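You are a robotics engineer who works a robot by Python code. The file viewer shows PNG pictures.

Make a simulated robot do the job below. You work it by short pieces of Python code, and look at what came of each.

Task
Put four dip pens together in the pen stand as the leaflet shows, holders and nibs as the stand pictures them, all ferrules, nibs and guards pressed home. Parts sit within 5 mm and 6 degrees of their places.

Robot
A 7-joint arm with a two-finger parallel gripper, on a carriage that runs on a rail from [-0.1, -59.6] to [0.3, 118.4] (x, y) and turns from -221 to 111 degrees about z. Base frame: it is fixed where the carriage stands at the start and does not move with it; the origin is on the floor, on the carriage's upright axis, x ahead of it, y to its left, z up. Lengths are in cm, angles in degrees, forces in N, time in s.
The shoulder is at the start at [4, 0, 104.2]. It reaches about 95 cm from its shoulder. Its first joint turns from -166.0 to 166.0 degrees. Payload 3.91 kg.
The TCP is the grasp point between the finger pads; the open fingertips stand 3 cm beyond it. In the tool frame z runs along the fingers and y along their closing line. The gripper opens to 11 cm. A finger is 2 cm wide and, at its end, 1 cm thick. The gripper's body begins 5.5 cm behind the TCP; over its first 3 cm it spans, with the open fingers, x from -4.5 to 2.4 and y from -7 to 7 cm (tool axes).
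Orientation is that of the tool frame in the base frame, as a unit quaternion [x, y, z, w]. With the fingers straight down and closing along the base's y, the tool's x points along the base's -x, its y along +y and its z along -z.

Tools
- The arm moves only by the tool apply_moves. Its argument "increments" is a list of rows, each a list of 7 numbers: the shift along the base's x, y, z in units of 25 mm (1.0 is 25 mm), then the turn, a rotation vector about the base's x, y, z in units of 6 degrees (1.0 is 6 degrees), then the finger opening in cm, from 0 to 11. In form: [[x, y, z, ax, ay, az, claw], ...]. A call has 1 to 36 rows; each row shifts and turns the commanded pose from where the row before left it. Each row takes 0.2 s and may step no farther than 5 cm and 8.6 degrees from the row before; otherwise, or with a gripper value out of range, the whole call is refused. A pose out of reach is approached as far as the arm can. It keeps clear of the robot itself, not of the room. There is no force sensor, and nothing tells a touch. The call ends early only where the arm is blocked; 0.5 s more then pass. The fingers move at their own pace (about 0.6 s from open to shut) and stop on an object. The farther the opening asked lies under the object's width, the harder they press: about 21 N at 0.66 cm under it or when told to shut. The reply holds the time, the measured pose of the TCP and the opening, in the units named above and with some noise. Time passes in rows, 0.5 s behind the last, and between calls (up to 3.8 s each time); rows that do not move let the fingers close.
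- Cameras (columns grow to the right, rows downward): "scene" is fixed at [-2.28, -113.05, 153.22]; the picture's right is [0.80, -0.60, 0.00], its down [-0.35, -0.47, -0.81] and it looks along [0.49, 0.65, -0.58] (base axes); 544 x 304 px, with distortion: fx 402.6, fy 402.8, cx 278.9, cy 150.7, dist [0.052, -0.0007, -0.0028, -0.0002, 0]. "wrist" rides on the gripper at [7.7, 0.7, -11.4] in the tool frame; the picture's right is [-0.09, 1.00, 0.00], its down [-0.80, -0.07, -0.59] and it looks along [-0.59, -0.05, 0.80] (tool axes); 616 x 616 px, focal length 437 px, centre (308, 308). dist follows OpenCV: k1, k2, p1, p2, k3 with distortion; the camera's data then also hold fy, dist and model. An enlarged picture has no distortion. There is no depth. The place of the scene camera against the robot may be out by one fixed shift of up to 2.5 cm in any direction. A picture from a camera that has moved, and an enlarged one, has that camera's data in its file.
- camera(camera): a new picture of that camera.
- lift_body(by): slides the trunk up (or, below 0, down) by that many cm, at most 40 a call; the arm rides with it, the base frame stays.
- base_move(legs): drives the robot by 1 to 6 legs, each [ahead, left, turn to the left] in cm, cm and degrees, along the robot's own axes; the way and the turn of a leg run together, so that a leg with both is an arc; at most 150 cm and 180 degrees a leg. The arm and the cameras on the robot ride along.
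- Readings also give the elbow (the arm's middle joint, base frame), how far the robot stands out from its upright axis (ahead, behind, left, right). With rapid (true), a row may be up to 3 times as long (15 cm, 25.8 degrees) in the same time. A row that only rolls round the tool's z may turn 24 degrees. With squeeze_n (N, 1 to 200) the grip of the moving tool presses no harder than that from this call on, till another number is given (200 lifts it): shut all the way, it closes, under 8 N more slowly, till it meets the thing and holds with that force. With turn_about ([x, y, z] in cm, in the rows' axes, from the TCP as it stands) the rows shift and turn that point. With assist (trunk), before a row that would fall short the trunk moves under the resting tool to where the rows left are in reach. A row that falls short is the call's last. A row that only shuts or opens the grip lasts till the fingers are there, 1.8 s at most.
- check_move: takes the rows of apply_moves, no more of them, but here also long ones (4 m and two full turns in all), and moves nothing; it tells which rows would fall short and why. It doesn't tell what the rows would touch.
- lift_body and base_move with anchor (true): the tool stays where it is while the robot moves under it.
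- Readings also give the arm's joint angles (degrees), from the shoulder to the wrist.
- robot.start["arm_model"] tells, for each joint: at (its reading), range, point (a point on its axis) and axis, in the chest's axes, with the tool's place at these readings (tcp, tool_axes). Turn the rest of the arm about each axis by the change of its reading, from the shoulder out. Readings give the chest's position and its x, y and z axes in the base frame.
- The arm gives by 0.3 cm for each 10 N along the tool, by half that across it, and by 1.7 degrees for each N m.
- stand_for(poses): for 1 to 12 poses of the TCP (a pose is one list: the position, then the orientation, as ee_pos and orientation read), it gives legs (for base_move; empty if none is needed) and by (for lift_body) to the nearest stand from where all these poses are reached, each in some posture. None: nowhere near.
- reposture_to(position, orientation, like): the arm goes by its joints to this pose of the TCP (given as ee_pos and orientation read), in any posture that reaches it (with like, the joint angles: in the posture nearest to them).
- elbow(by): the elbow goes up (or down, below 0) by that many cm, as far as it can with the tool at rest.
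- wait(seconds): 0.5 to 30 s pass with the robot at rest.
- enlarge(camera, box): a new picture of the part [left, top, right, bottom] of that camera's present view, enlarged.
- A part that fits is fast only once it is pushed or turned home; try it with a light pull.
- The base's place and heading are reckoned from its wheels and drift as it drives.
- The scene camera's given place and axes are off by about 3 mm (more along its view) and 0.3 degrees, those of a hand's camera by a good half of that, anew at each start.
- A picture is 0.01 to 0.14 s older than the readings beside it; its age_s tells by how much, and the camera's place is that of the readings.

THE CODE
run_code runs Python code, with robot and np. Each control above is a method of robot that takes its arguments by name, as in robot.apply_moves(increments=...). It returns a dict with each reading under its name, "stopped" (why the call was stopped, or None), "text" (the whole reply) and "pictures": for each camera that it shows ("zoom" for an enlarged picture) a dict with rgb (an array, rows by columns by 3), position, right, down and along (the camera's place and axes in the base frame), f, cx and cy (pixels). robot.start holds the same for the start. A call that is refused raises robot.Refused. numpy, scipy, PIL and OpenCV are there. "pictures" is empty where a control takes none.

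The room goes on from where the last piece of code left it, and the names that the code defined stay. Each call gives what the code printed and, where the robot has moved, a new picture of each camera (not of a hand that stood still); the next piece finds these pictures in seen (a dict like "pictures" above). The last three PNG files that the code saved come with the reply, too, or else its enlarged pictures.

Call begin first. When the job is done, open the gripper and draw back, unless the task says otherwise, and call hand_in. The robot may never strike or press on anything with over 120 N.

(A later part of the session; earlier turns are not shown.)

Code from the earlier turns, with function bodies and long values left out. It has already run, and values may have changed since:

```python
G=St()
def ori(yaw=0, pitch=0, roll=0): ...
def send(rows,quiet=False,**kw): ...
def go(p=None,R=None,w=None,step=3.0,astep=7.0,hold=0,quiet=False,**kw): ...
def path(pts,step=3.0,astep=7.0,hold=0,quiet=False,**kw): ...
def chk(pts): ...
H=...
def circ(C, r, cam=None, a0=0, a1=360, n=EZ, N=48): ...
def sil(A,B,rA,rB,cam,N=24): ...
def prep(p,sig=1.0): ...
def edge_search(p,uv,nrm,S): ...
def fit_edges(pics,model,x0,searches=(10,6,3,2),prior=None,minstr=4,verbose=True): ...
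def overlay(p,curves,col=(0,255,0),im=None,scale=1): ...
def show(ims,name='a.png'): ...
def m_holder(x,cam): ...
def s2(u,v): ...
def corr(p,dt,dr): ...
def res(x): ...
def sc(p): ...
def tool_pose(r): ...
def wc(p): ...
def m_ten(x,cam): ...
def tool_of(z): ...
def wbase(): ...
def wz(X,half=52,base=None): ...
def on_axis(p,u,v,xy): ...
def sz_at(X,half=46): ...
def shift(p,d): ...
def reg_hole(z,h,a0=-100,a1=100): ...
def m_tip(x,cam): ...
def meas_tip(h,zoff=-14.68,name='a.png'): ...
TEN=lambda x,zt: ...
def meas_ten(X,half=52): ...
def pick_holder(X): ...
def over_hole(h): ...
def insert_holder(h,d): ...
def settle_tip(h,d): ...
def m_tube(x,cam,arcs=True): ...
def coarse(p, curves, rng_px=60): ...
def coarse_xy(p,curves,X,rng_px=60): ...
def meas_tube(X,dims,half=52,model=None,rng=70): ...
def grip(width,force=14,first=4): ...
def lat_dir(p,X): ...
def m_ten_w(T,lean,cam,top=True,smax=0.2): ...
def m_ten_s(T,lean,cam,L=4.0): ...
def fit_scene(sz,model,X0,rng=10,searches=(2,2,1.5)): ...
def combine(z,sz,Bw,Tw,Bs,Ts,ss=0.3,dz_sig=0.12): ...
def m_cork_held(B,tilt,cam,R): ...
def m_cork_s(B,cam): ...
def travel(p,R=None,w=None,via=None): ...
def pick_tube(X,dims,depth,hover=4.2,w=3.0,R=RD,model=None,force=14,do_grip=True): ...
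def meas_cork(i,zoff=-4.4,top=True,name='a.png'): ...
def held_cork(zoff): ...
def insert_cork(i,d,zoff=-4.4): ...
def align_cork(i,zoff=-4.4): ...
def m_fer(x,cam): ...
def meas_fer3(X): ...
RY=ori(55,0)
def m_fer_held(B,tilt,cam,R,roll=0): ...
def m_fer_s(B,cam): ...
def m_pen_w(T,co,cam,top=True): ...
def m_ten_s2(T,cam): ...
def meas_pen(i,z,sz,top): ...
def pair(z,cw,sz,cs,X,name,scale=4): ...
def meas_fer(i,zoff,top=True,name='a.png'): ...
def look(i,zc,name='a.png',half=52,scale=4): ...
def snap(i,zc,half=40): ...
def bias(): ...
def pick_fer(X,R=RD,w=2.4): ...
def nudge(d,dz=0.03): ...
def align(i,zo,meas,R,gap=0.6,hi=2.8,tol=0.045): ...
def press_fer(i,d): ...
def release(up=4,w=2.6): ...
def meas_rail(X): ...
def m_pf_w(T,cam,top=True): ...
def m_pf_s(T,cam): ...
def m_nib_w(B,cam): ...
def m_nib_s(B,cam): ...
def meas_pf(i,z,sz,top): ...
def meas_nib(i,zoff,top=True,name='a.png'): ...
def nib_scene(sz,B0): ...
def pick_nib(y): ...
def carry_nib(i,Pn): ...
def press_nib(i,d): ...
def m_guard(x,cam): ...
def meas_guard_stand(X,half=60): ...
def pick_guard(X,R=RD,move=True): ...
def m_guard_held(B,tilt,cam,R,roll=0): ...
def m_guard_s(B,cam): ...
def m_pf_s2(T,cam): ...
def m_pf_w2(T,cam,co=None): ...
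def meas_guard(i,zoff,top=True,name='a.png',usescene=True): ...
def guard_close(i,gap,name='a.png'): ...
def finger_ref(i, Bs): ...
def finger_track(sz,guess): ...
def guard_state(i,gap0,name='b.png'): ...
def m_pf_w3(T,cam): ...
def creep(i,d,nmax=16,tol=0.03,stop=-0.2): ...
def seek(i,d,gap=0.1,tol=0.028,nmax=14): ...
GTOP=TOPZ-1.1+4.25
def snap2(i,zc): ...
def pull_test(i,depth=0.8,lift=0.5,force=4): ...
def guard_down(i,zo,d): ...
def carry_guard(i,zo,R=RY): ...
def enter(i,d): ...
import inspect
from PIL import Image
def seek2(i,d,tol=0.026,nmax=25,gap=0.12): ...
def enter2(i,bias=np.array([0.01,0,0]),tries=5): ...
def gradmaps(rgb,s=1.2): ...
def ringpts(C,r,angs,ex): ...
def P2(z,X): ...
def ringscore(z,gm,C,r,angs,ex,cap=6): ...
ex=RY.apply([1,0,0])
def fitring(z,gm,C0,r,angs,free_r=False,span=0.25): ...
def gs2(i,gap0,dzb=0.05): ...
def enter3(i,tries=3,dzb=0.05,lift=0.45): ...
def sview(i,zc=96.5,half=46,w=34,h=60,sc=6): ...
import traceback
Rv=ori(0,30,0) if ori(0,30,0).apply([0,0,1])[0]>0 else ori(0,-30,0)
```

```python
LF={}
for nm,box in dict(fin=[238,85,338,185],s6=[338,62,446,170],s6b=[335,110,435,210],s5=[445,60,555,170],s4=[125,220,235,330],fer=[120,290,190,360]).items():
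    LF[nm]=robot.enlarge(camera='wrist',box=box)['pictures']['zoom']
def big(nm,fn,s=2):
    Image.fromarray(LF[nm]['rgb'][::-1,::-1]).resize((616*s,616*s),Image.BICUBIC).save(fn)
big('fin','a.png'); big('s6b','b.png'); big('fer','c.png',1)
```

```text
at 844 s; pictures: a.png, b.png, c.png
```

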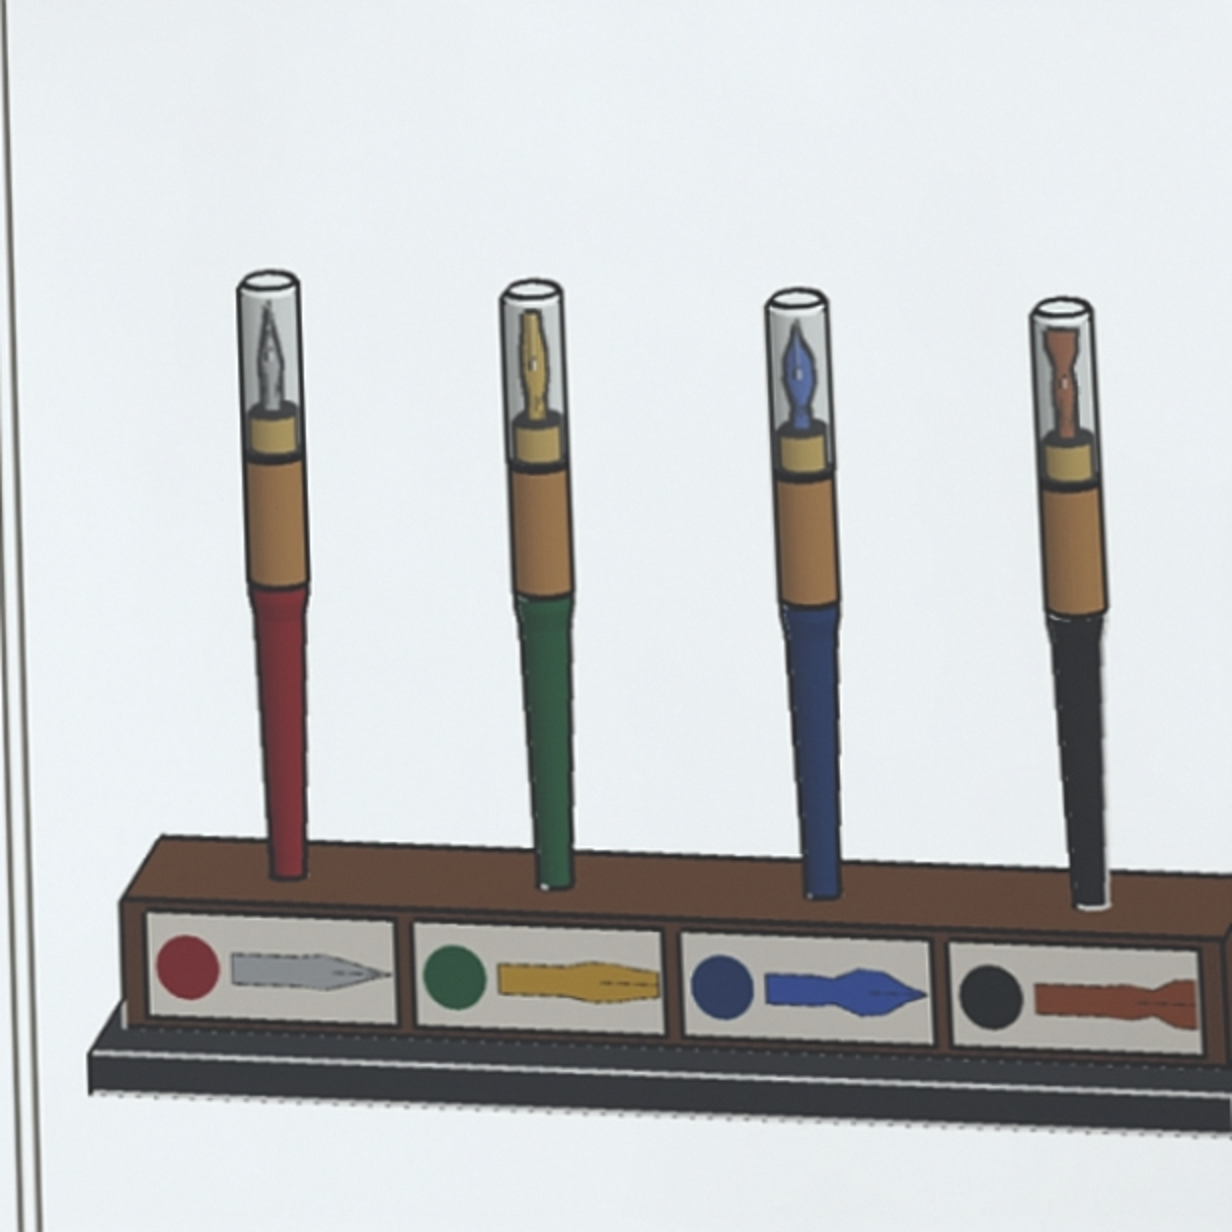

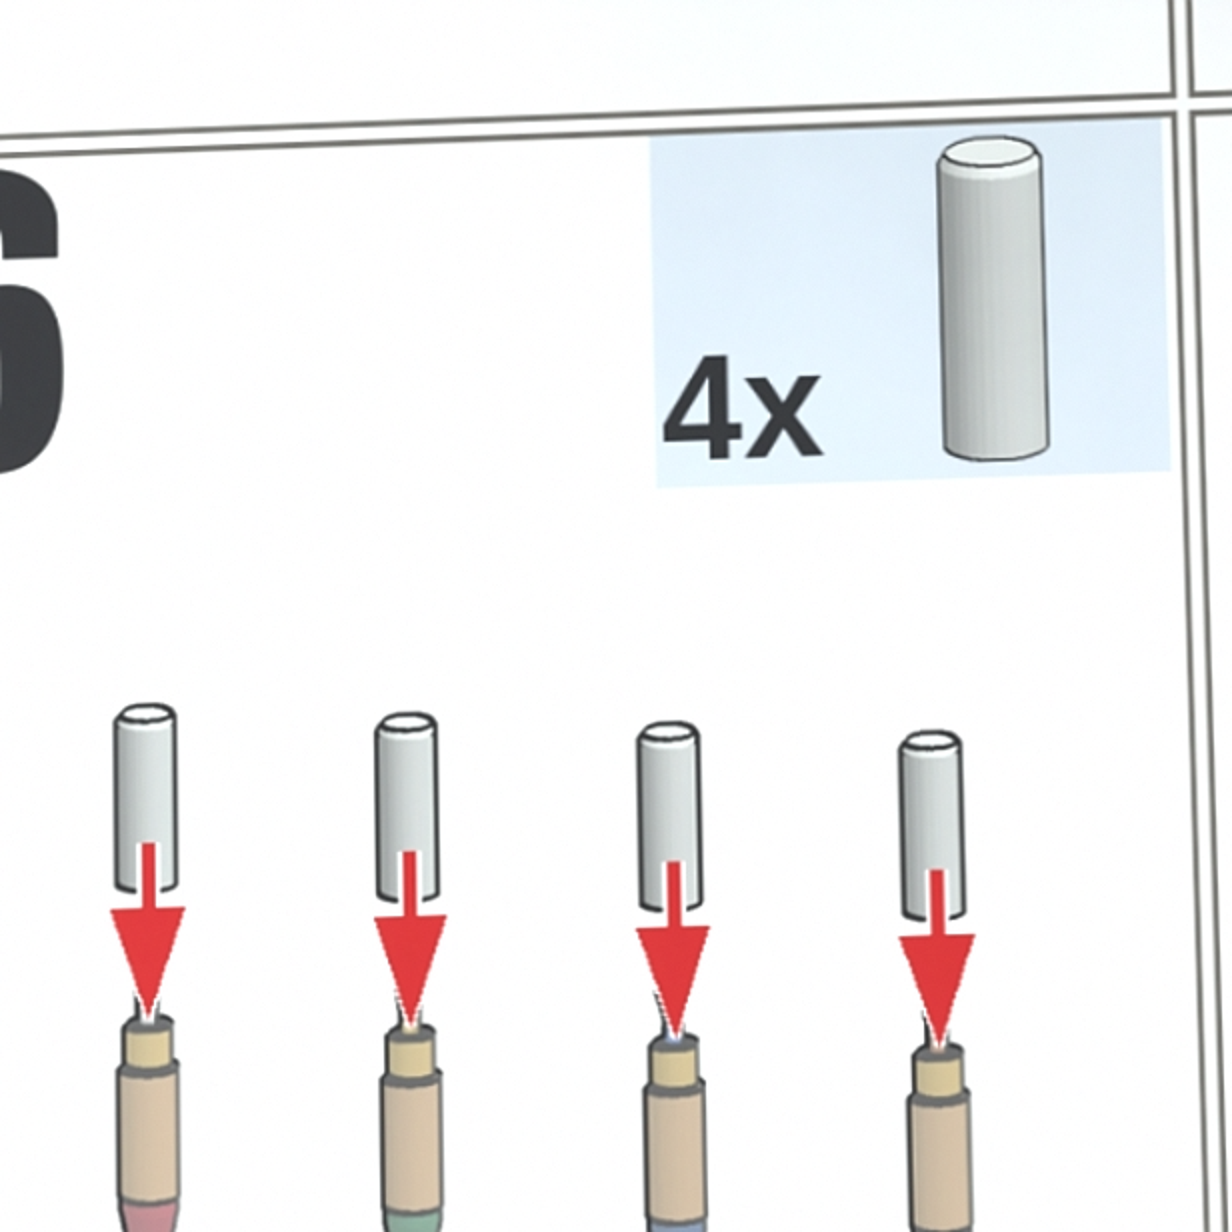

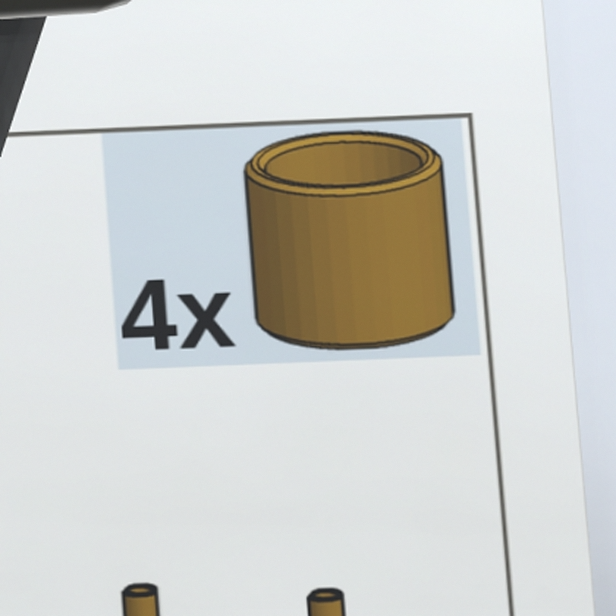

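```python
import cv2
Z={}
for nm,box in dict(fin=[235,90,335,190],s6=[342,72,442,172],s5=[448,68,548,168],all=[95,30,575,370]).items():
    Z[nm]=robot.enlarge(camera='wrist',box=box)['pictures']['zoom']
za=Z['all']; print(za['rgb'].shape,za['f'],za['cx'],za['cy'])
Image.fromarray(za['rgb']).resize((1232,1232),Image.BICUBIC).save('a.png')
```

```text
(616, 616, 3) 561.1 273.4 395.3
at 844 s; pictures: a.png
```

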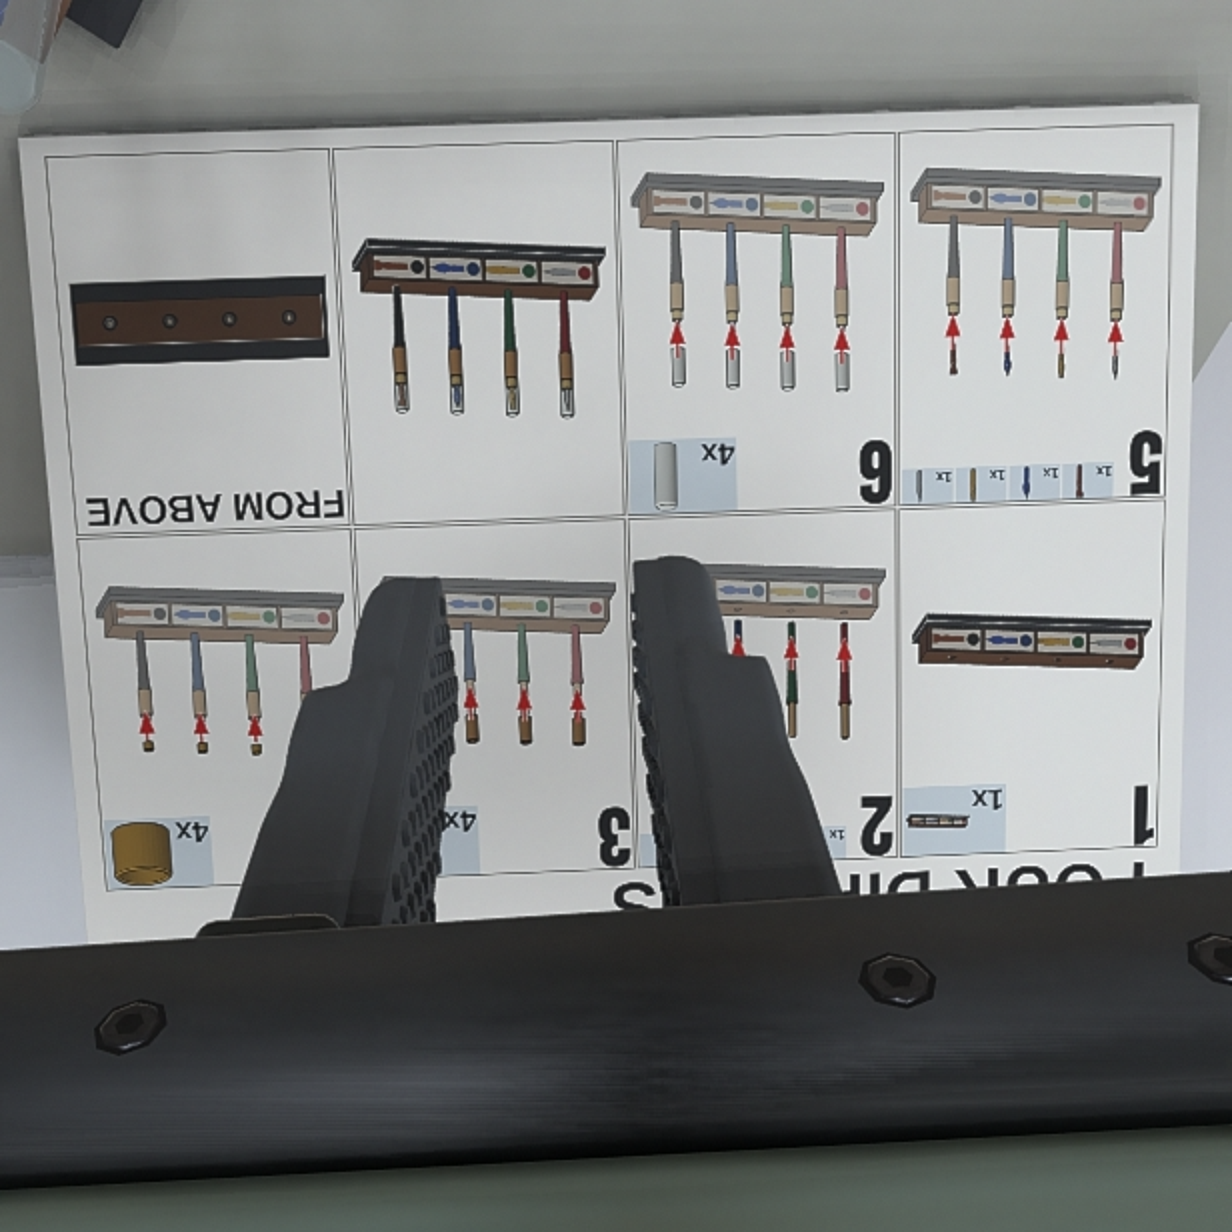

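```python
def nrm(z,p): 
    p=np.asarray(p,float); return np.stack([(p[...,0]-z['cx'])/z['f'],(p[...,1]-z['cy'])/z['f']],-1)
cor=np.array([[1158,846],[106,891],[45,156],[1174,124]])/2.0
n=nrm(za,cor)
Hu=cv2.getPerspectiveTransform(np.float32([[0,0],[1,0],[1,1],[0,1]]),np.float32(n))
asp=np.linalg.norm(Hu[:,1])/np.linalg.norm(Hu[:,0]); print(asp, Hu[:,0]@Hu[:,1]/np.linalg.norm(Hu[:,0])/np.linalg.norm(Hu[:,1]))
W=4800; Hh=W*asp
def rect(z,x0,y0,w,h):
    xs,ys=np.meshgrid(np.arange(w)+x0,np.arange(h)+y0)
    q=np.stack([xs/W,ys/Hh,np.ones_like(xs,float)],-1)@Hu.T
    u=z['cx']+z['f']*q[...,0]/q[...,2]; v=z['cy']+z['f']*q[...,1]/q[...,2]
    return cv2.remap(z['rgb'],u.astype('f4'),v.astype('f4'),cv2.INTER_CUBIC)
print(Hh)
Rf=rect(Z['fin'],2500,int(Hh/2)+350,1000,900); R6=rect(Z['s6'],1300,int(Hh/2)+450,1000,900)
show([Rf,R6],'a.png')
```

```text
0.6531733818550521 -0.00019388501359247296
3135.2322329042504
at 844 s; pictures: a.png
```

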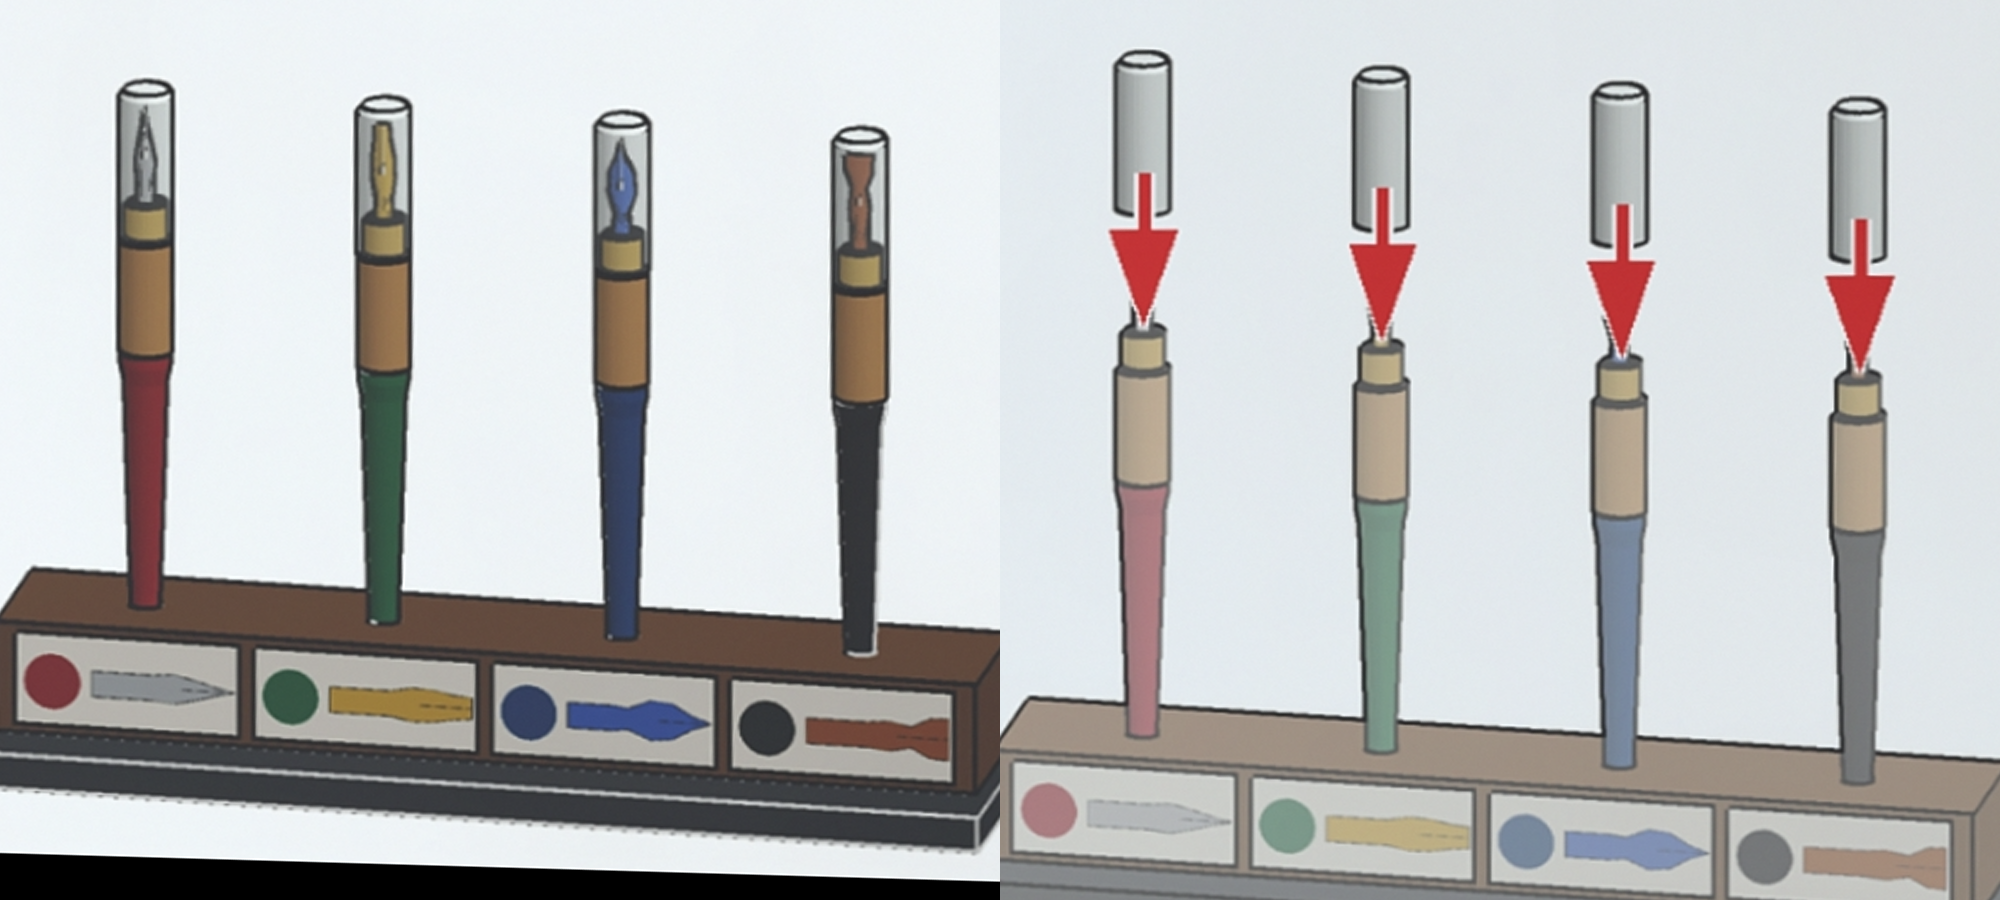

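```python
def avgpen(R,x0,y0,ya,yb,dx=238.2,dy=15.6,sc=4,w=45):
    acc=0
    for k in range(4):
        M=np.array([[sc,0,-(x0+k*dx-w)*sc],[0,sc,-(y0+k*dy+ya)*sc]],float)
        acc=acc+cv2.warpAffine(R,M,(2*w*sc,(yb-ya)*sc),flags=cv2.INTER_CUBIC).astype(float)
    return (acc/4).astype('uint8')
A=avgpen(Rf,145.5,357,-290,15); B=avgpen(R6,142.8,486,-290,15); C=avgpen(R6,142.8,486-129-29,-290,15)
show([A,B,C],'a.png')
import matplotlib
```

```text
Traceback (most recent call last):
  File "code150", line 9, in <module>
    import matplotlib
ModuleNotFoundError: No module named 'matplotlib'
at 844 s; pictures: a.png
```

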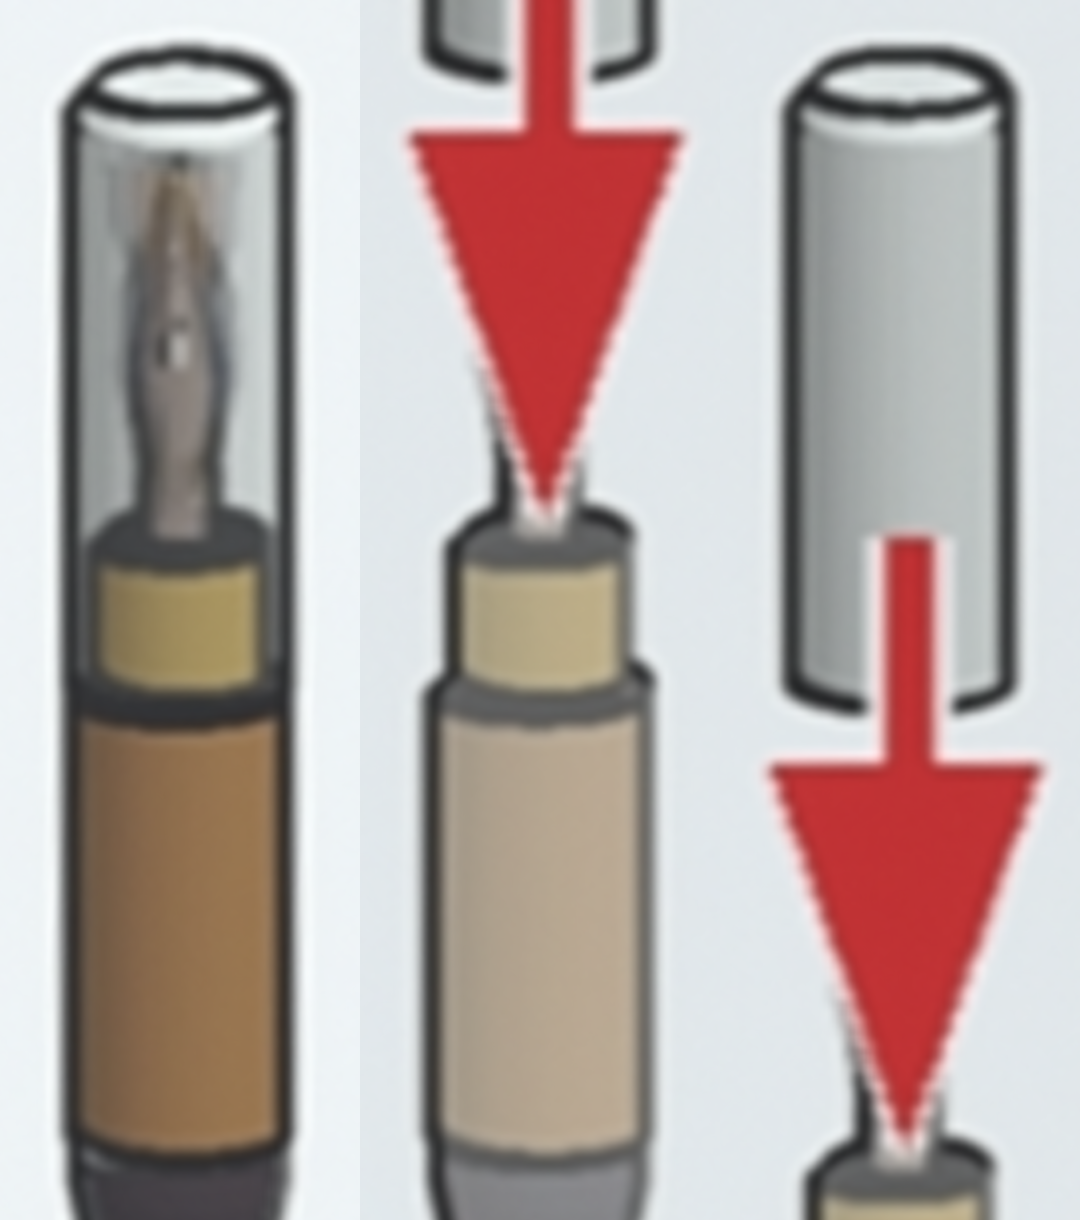

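```python
go([52,-21,112],R=RY,quiet=True)
def hover_zoom(i,R,zt=103.6):
    go([H[i][0]+0.2,H[i][1]+0.2,zt],R=R,w=3.0,hold=4,quiet=True)
    return wz(np.r_[H[i][:2],95.9],half=24)
go([H[0][0]+0.2,H[0][1]+0.2,108],quiet=True)
ZA=[hover_zoom(i,RY) for i in range(3)]
show(ZA,'a.png')
```

```text
at 852 s; pictures: scene, wrist, a.png
```

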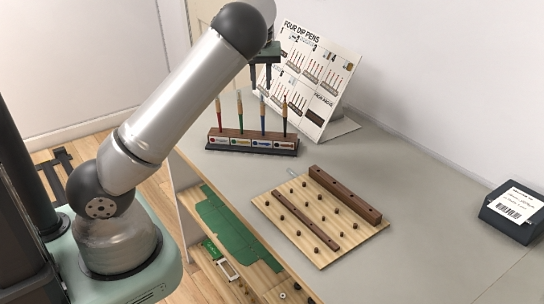

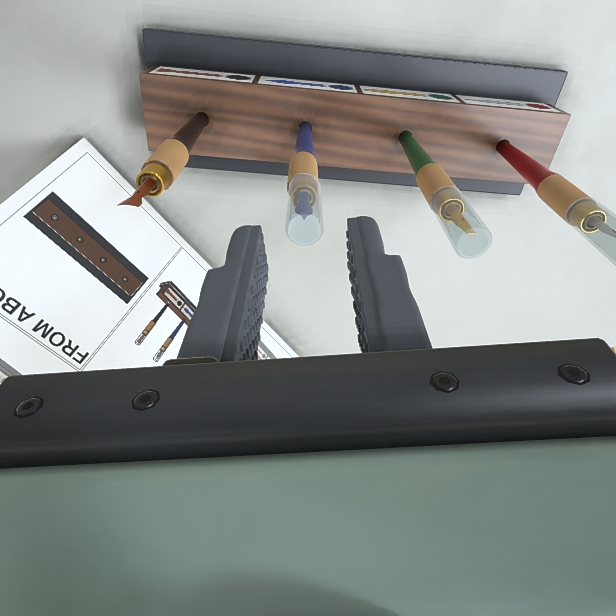

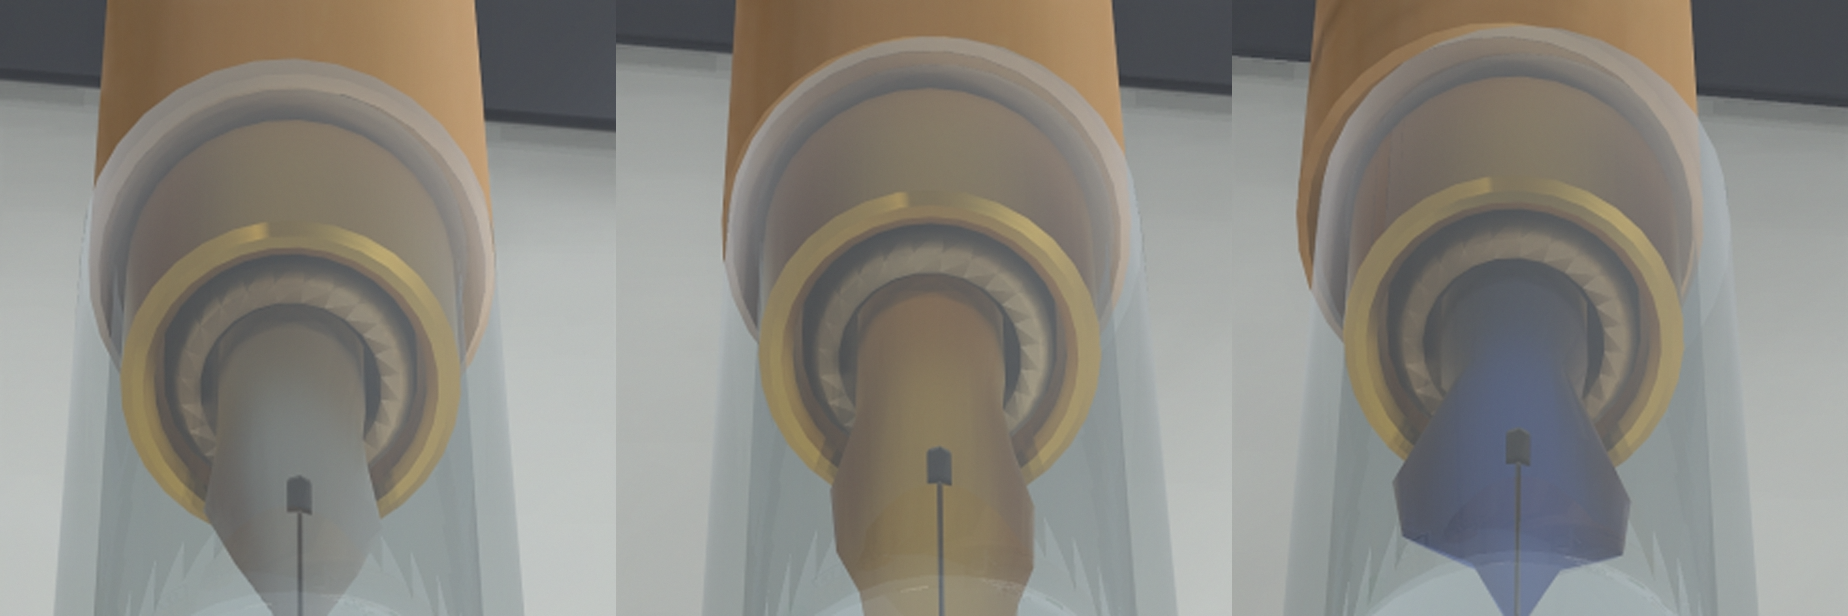

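```python
def bz(i,half=22):
    z=wz(np.r_[H[i][:2],95.3],half=half); return z
def crop(z,a=0,b=420): return z['rgb'][a:b]
def grid(ims,n,name='a.png',s=1.0):
    rows=[]
    for k in range(0,len(ims),n):
        r=list(ims[k:k+n]); r+= [np.zeros_like(ims[0])]*(n-len(r)); rows.append(np.hstack(r))
    g=np.vstack(rows)
    if s!=1: g=cv2.resize(g,None,fx=s,fy=s,interpolation=cv2.INTER_AREA)
    Image.fromarray(g).save(name)
go(w=0,hold=4,quiet=True,squeeze_n=21)
c=np.r_[54.97+0.2,-24.70+0.22,0]-0.2*ex
go(c+[0,0,102.7],step=0.4,hold=4)
ims=[crop(bz(2))]
for zc in [102.5,102.4,102.3,102.2,102.1,102.0,101.85]:
    go(c+[0,0,zc],step=0.05,hold=4)
    ims.append(crop(bz(2)))
grid(ims,4,s=0.8)
```

```text
t 854.7 pos [ 55.01 -24.55 102.64] err [-0.275 -0.234 -0.06 ] rot err [0.1  0.05 0.03] w 0.0 J [18.0, 47.2, 68.3, 87.2, -44.5, 76.3, -0.2] chest z 104.28 
 t 856.4 pos [ 55.12 -24.52 102.33] err [-0.165 -0.204 -0.17 ] rot err [0.1  0.05 0.03] w 0.0 J [18.0, 47.3, 68.2, 87.3, -44.6, 76.1, -0.2] chest z 104.28 
 t 857.7 pos [ 55.11 -24.52 102.32] err [-0.175 -0.204 -0.08 ] rot err [0.1  0.05 0.03] w 0.0 J [18.0, 47.3, 68.2, 87.3, -44.6, 76.0, -0.2] chest z 104.28 
 t 859.0 pos [ 55.1  -24.51 102.31] err [-0.185 -0.194  0.01 ] rot err [0.   0.   0.03] w 0.0 J [18.0, 47.3, 68.1, 87.3, -44.6, 76.0, -0.2] chest z 104.28 
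 t 860.3 pos [ 55.09 -24.5  102.3 ] err [-0.195 -0.184  0.1  ] rot err [0.   0.   0.03] w 0.0 J [18.0, 47.3, 68.1, 87.4, -44.6, 76.0, -0.1] chest z 104.28 
 t 861.6 pos [ 55.07 -24.48 102.29] err [-0.215 -0.164  0.19 ] rot err [ 0.15 -0.05  0.03] w 0.0 J [17.9, 47.3, 68.1, 87.4, -44.6, 75.9, -0.1] chest z 104.28 
 t 862.9 pos [ 55.14 -24.48 102.41] err [-0.145 -0.164  0.41 ] rot err [ 0.15 -0.05  0.03] w 0.0 J [17.9, 47.3, 68.1, 87.4, -44.6, 75.8, -0.1] chest z 104.28 
 t 864.4 pos [ 55.18 -24.45 102.38] err [-0.105 -0.134  0.53 ] rot err [ 0.11 -0.2   0.03] w 0.0 J [17.8, 47.3, 68.0, 87.3, -44.6, 75.8, -0.1] chest z 104.23
at 864 s; pictures: scene, wrist, a.png
```

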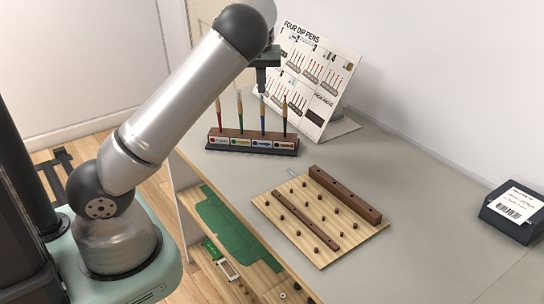

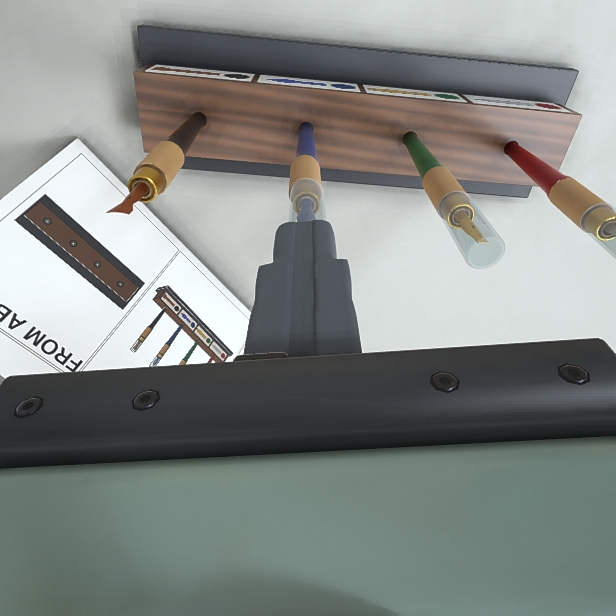

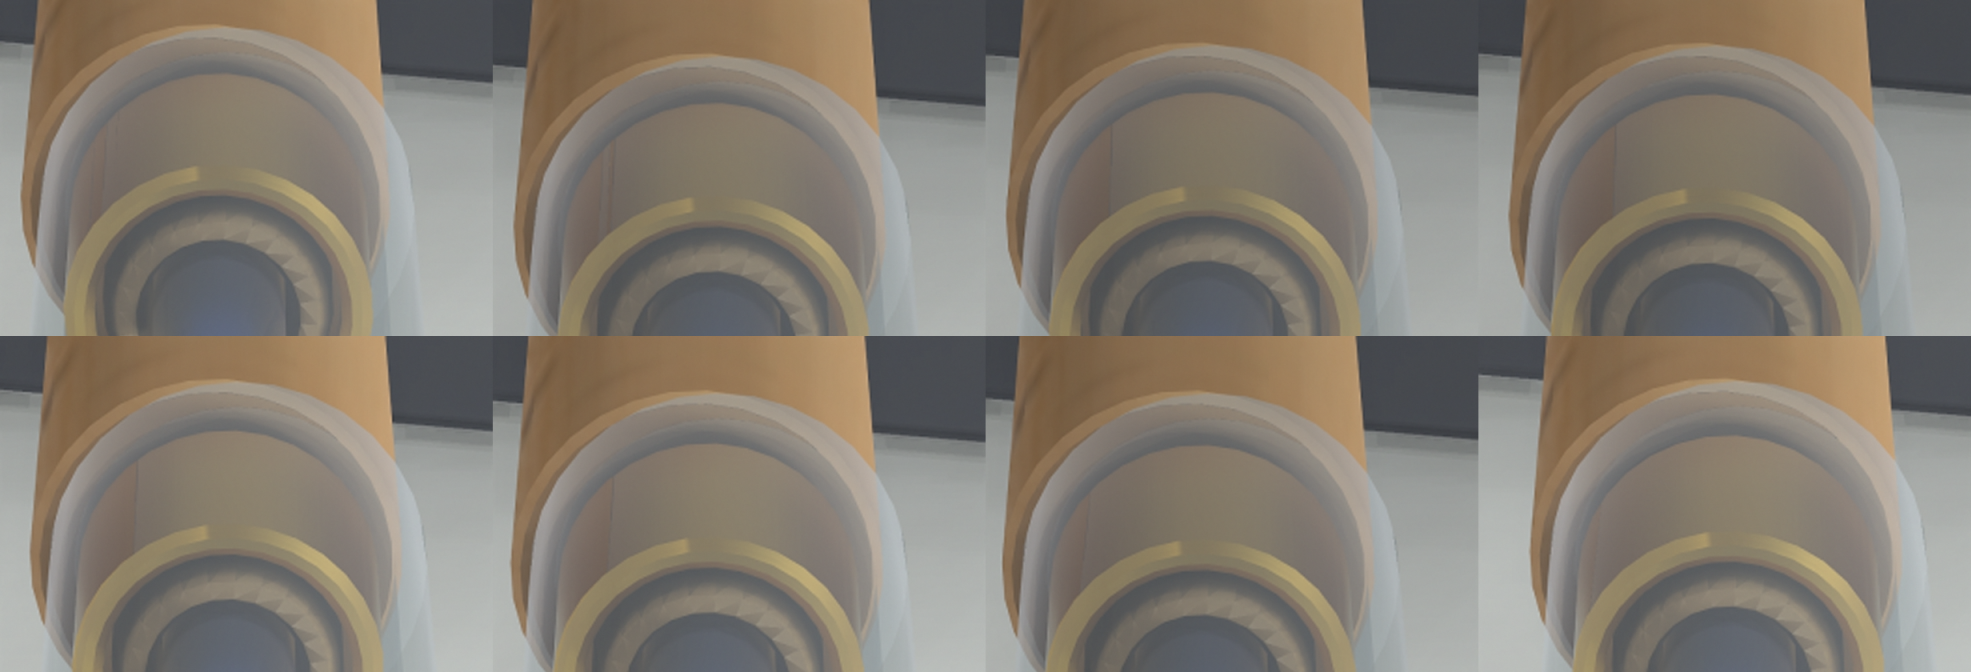

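```python
go(c+[0,0,103.0],step=0.2,hold=2,quiet=True)
go(w=3.0,hold=3,quiet=True)
Xm,tp,im=meas_guard_stand(np.r_[H[2][:2],GTOP]); dlt=Xm-tp; print(dlt)
go(G.p+[dlt[0],dlt[1],0],hold=3,quiet=True)
go([G.p[0],G.p[1],GTOP+3.0-2.0],step=0.7,hold=4,quiet=True)
Xm,tp,im=meas_guard_stand(np.r_[H[2][:2],GTOP]); print(Xm-tp)
grip(1.5,21,first=4)
ims=[crop(bz(2))]
z0=G.p[2]
for dz in [0.15,0.0,-0.1,-0.2,-0.35,-0.5,-0.7,-0.35,-0.1,0.05,0.2]:
    go([G.p[0],G.p[1],z0+dz],step=0.08,hold=4)
    ims.append(crop(bz(2)))
grid(ims,4,s=0.8)
```

```text
fit [ 55.003 -24.466] med|r| 0.62 n 92/92
[-0.132 -0.152 -3.793]
fit [ 55.014 -24.706] med|r| 0.41 n 91/92
[-0.087 -0.037 -1.063]
 t 873.0 pos [ 54.94 -24.67 100.24] err [-0.213 -0.202 -0.07 ] rot err [-0.05  0.1   0.03] w 1.39 J [18.0, 48.5, 67.4, 89.0, -45.9, 73.9, 0.8] chest z 104.19 
 t 874.3 pos [ 55.03 -24.72 100.43] err [-0.123 -0.252 -0.03 ] rot err [-0.05  0.1   0.03] w 1.39 J [18.2, 48.3, 67.4, 89.2, -45.8, 73.9, 0.8] chest z 104.19 
 t 875.6 pos [ 54.87 -24.72 100.41] err [-0.283 -0.252  0.1  ] rot err [-0.05  0.1   0.03] w 1.39 J [18.1, 48.4, 67.4, 89.3, -45.9, 73.8, 0.8] chest z 104.19 
 t 876.9 pos [ 54.87 -24.72 100.41] err [-0.283 -0.252  0.2  ] rot err [-0.05  0.1   0.03] w 1.39 J [18.1, 48.4, 67.4, 89.3, -45.9, 73.8, 0.8] chest z 104.19 
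 t 878.2 pos [ 54.86 -24.71 100.39] err [-0.293 -0.242  0.28 ] rot err [0.   0.   0.03] w 1.39 J [18.1, 48.4, 67.3, 89.3, -45.9, 73.7, 0.8] chest z 104.19 
 t 879.5 pos [ 54.85 -24.69 100.37] err [-0.303 -0.222  0.41 ] rot err [0.   0.   0.03] w 1.39 J [18.1, 48.4, 67.3, 89.3, -45.9, 73.6, 0.9] chest z 104.19 
 t 880.8 pos [ 55.07 -24.75 100.25] err [-0.083 -0.282  0.44 ] rot err [0.   0.   0.03] w 1.39 J [18.0, 48.4, 67.3, 89.3, -45.9, 73.5, 0.9] chest z 104.19 
 t 882.3 pos [ 54.96 -24.57 100.21] err [-0.193 -0.102  0.6  ] rot err [ 0.05 -0.1   0.03] w 1.39 J [17.9, 48.4, 67.2, 89.4, -46.0, 73.4, 0.9] chest z 104.14 
 t 884.2 pos [ 54.98 -24.62 100.24] err [-0.173 -0.152  0.28 ] rot err [0.1  0.05 0.03] w 1.39 J [18.0, 48.3, 67.2, 89.3, -45.8, 73.5, 0.8] chest z 104.14 
 t 885.9 pos [ 55.06 -24.79 100.37] err [-0.093 -0.322  0.16 ] rot err [0.1  0.05 0.03] w 1.39 J [18.2, 48.2, 67.2, 89.4, -45.7, 73.6, 0.7] chest z 104.14 
 t 887.2 pos [ 55.06 -24.79 100.39] err [-0.093 -0.322  0.03 ] rot err [0.1  0.05 0.03] w 1.39 J [18.1, 48.2, 67.2, 89.3, -45.7, 73.6, 0.7] chest z 104.25 
 t 888.5 pos [ 54.85 -24.82 100.45] err [-0.303 -0.352 -0.06 ] rot err [0.1  0.05 0.03] w 1.39 J [18.1, 48.1, 67.2, 89.3, -45.6, 73.7, 0.6] chest z 104.25
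at 889 s; pictures: scene, wrist, a.png
```

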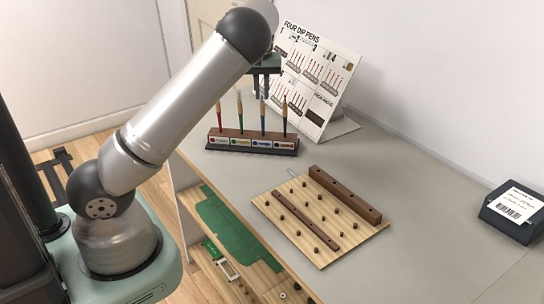

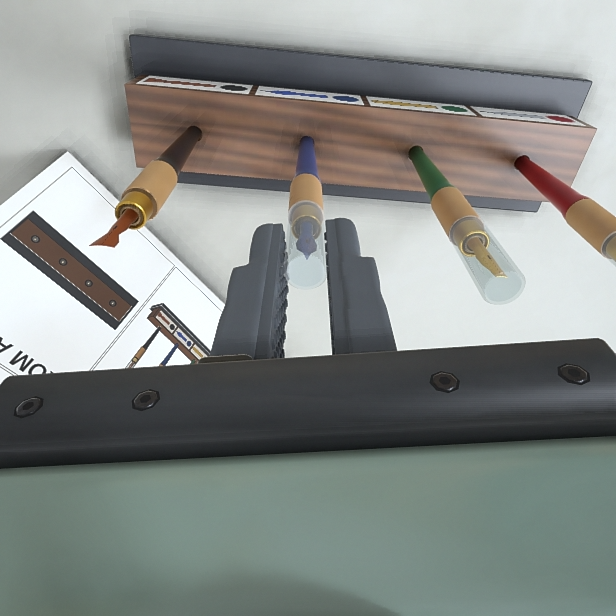

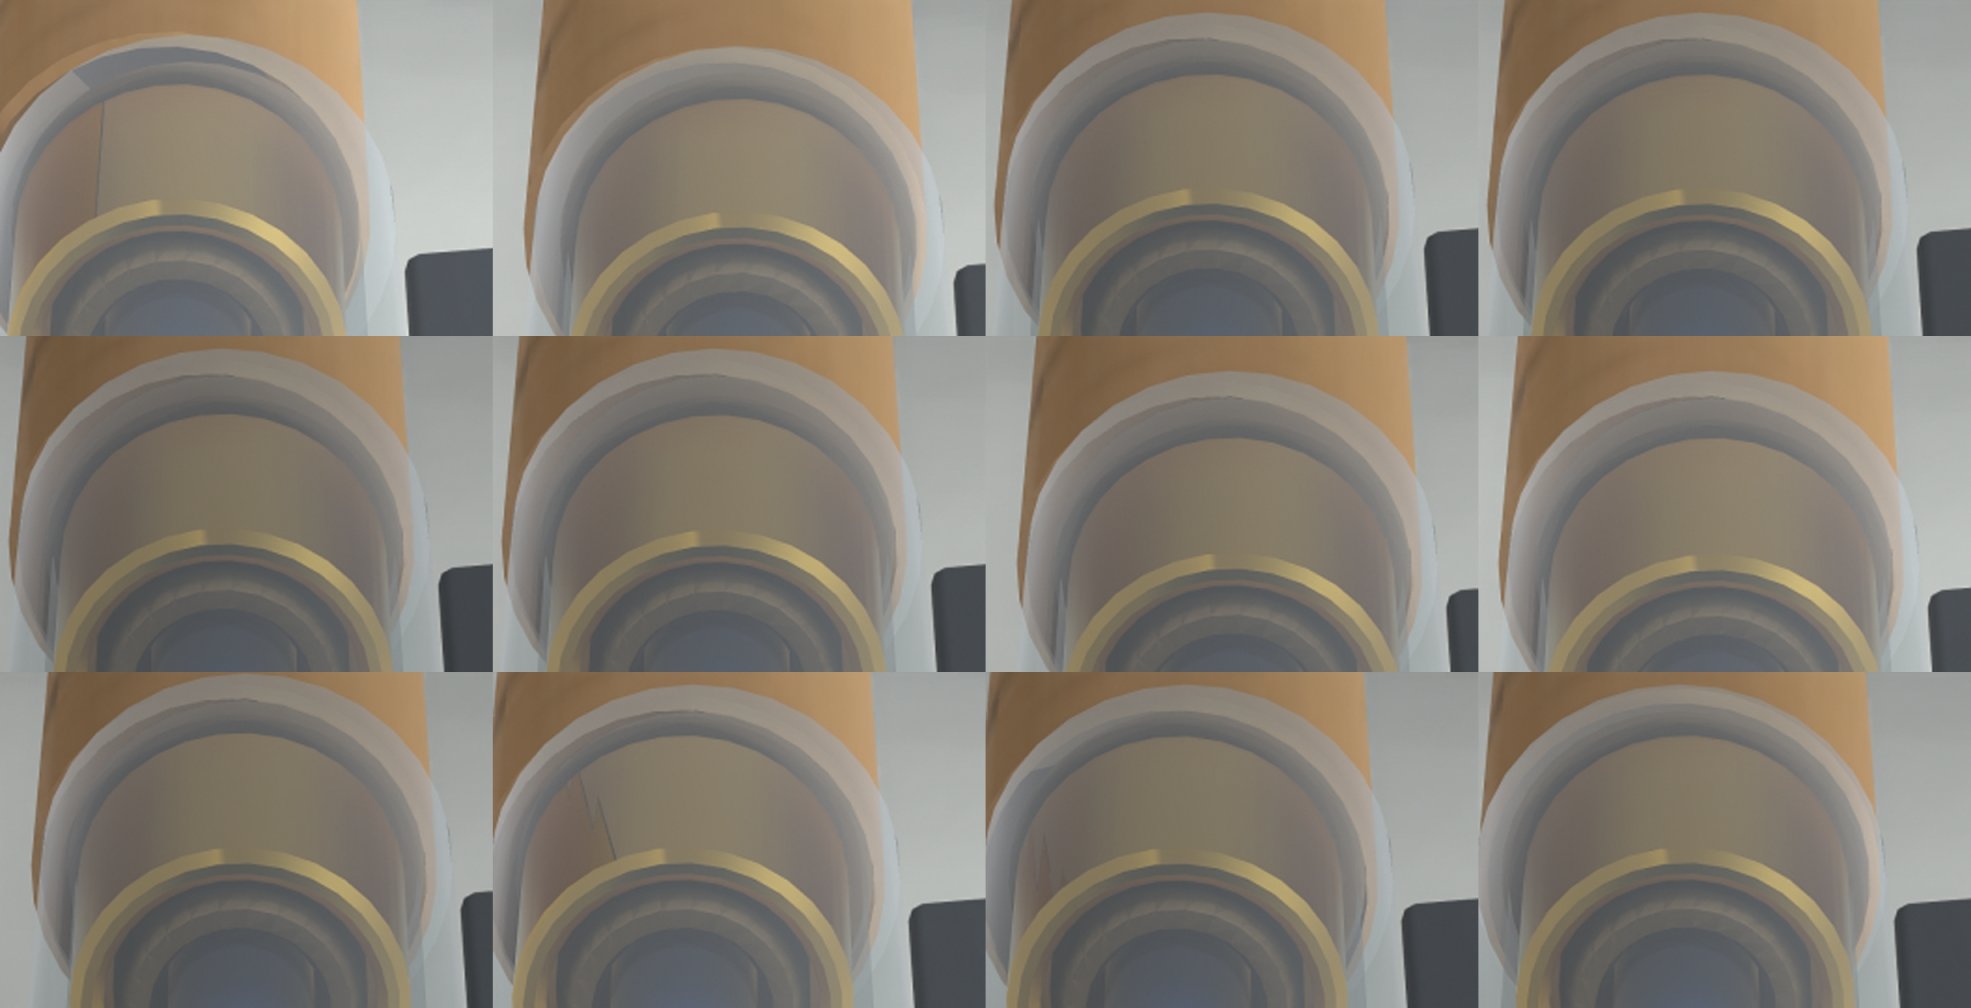

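```python
print([ (j['range']) for j in robot.start['arm_model']['joints']] if isinstance(robot.start['arm_model'],dict) and 'joints' in robot.start['arm_model'] else robot.start['arm_model'])
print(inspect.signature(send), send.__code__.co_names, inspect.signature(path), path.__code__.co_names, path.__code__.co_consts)
print(G.p,z0)
```

```text
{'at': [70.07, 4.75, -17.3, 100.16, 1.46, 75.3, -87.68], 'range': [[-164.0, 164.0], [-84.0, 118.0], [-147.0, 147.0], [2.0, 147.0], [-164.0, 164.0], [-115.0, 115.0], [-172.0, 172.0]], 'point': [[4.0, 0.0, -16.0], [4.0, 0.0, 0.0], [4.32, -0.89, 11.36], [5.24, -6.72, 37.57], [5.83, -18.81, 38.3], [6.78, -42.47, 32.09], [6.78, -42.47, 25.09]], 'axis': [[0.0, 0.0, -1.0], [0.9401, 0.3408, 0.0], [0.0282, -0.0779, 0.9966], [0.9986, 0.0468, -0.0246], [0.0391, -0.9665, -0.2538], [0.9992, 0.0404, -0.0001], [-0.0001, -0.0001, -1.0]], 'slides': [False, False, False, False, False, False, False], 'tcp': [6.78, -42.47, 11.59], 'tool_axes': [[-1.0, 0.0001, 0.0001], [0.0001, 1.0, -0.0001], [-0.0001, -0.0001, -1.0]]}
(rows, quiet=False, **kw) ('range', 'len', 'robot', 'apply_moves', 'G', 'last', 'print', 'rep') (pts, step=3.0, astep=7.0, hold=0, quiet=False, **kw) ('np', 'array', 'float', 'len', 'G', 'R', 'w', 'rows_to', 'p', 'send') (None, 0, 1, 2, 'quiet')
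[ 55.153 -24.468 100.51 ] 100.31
at 889 s; pictures: none, as the robot has not moved
```

```python
from scipy.spatial.transform import Rotation as Rot
pc=G.p.copy()
def yawscan(i,angs,zup=100.68,zdn=100.0,every=3):
    ims=[]
    for k,a in enumerate(angs):
        R=ori(a)
        go([pc[0],pc[1],zup],R=R,astep=12,hold=1,quiet=True)
        go([pc[0],pc[1],zdn],step=0.25,hold=2,quiet=True)
        go([pc[0],pc[1],zup],step=0.35,hold=1,quiet=True)
        if k%every==every-1: ims.append(sview(i,w=24,sc=4))
    return ims
print(np.degrees((ori(55)*RY.inv()).magnitude()))
ims=[sview(2,w=24,sc=4)]+yawscan(2,[45,35,25,15,5,-5,-15,-25,-35])
show(ims,'a.png'); print(G.last['text'][:600])
```

```text
0.0
clock: 911.2
ee_pos: [54.93, -24.58, 100.46]
orientation: [0.303, 0.953, 0.001, -0.001]
gripper_width: 1.38
joint angles: [8.8, 38.3, 47.9, 89.1, -30.0, 66.2, 80.4]
elbow: [29.58, -47.71, 132.35]
joints allow a turn about the tool's z of: [110.0, -270.0]
trunk travel left (down, up): [-48.7, 10.3]
robot x, y, heading: [-0.1, -46.46, -0.0]
stands out: [60.6, 20.9, 186.0, 34.0]
chest position: [-0.17, -46.55, 104.14]
chest axes: [[1.0, 0.0, 0.0001], [0.0, 1.0, 0.0], [-0.0001, 0.0, 1.0]]
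at 911 s; pictures: scene, wrist, a.png
```

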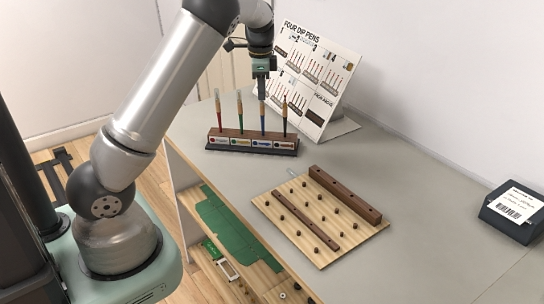

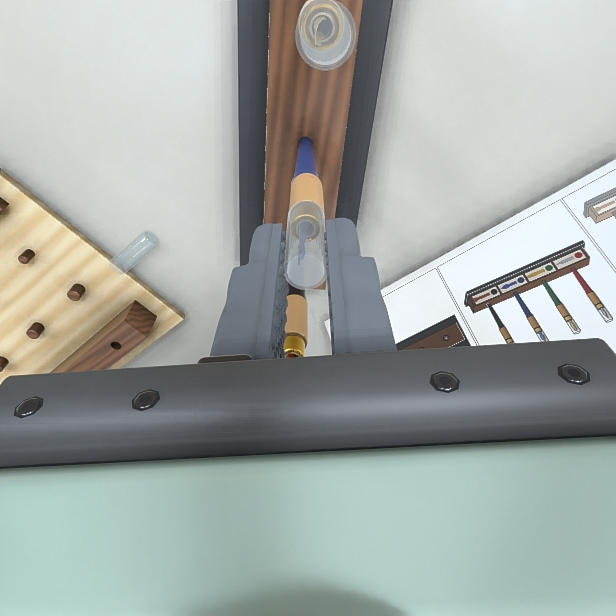

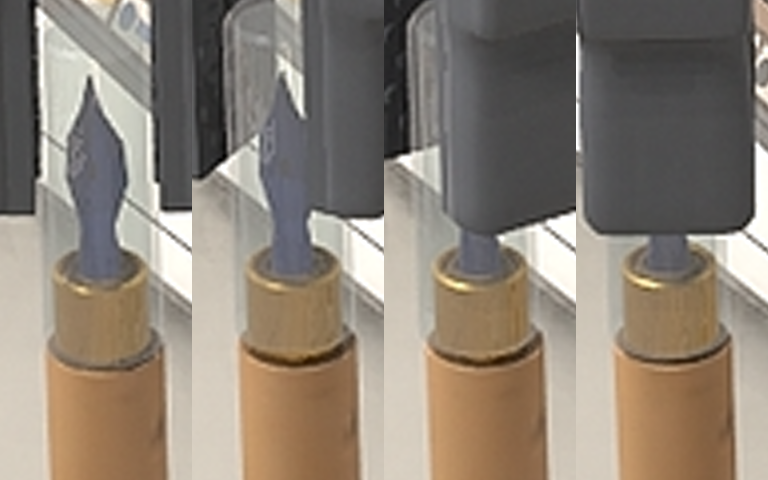

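```python
ims=yawscan(2,[-45,-55,-65,-75,-85,-95,-105,-115,-125],zup=100.75)
show(ims,'a.png'); print(G.last['text'][:300])
```

```text
clock: 935.7
ee_pos: [55.0, -24.72, 100.41]
orientation: [0.887, 0.462, -0.001, -0.001]
gripper_width: 1.38
joint angles: [-3.2, 32.7, 28.5, 89.1, -16.7, 62.6, 160.7]
elbow: [26.86, -43.51, 134.38]
joints allow a turn about the tool's z of: [20.0, -360.0]
trunk travel left (down, up): [-48.7, 10.3]
at 936 s; pictures: scene, wrist, a.png
```

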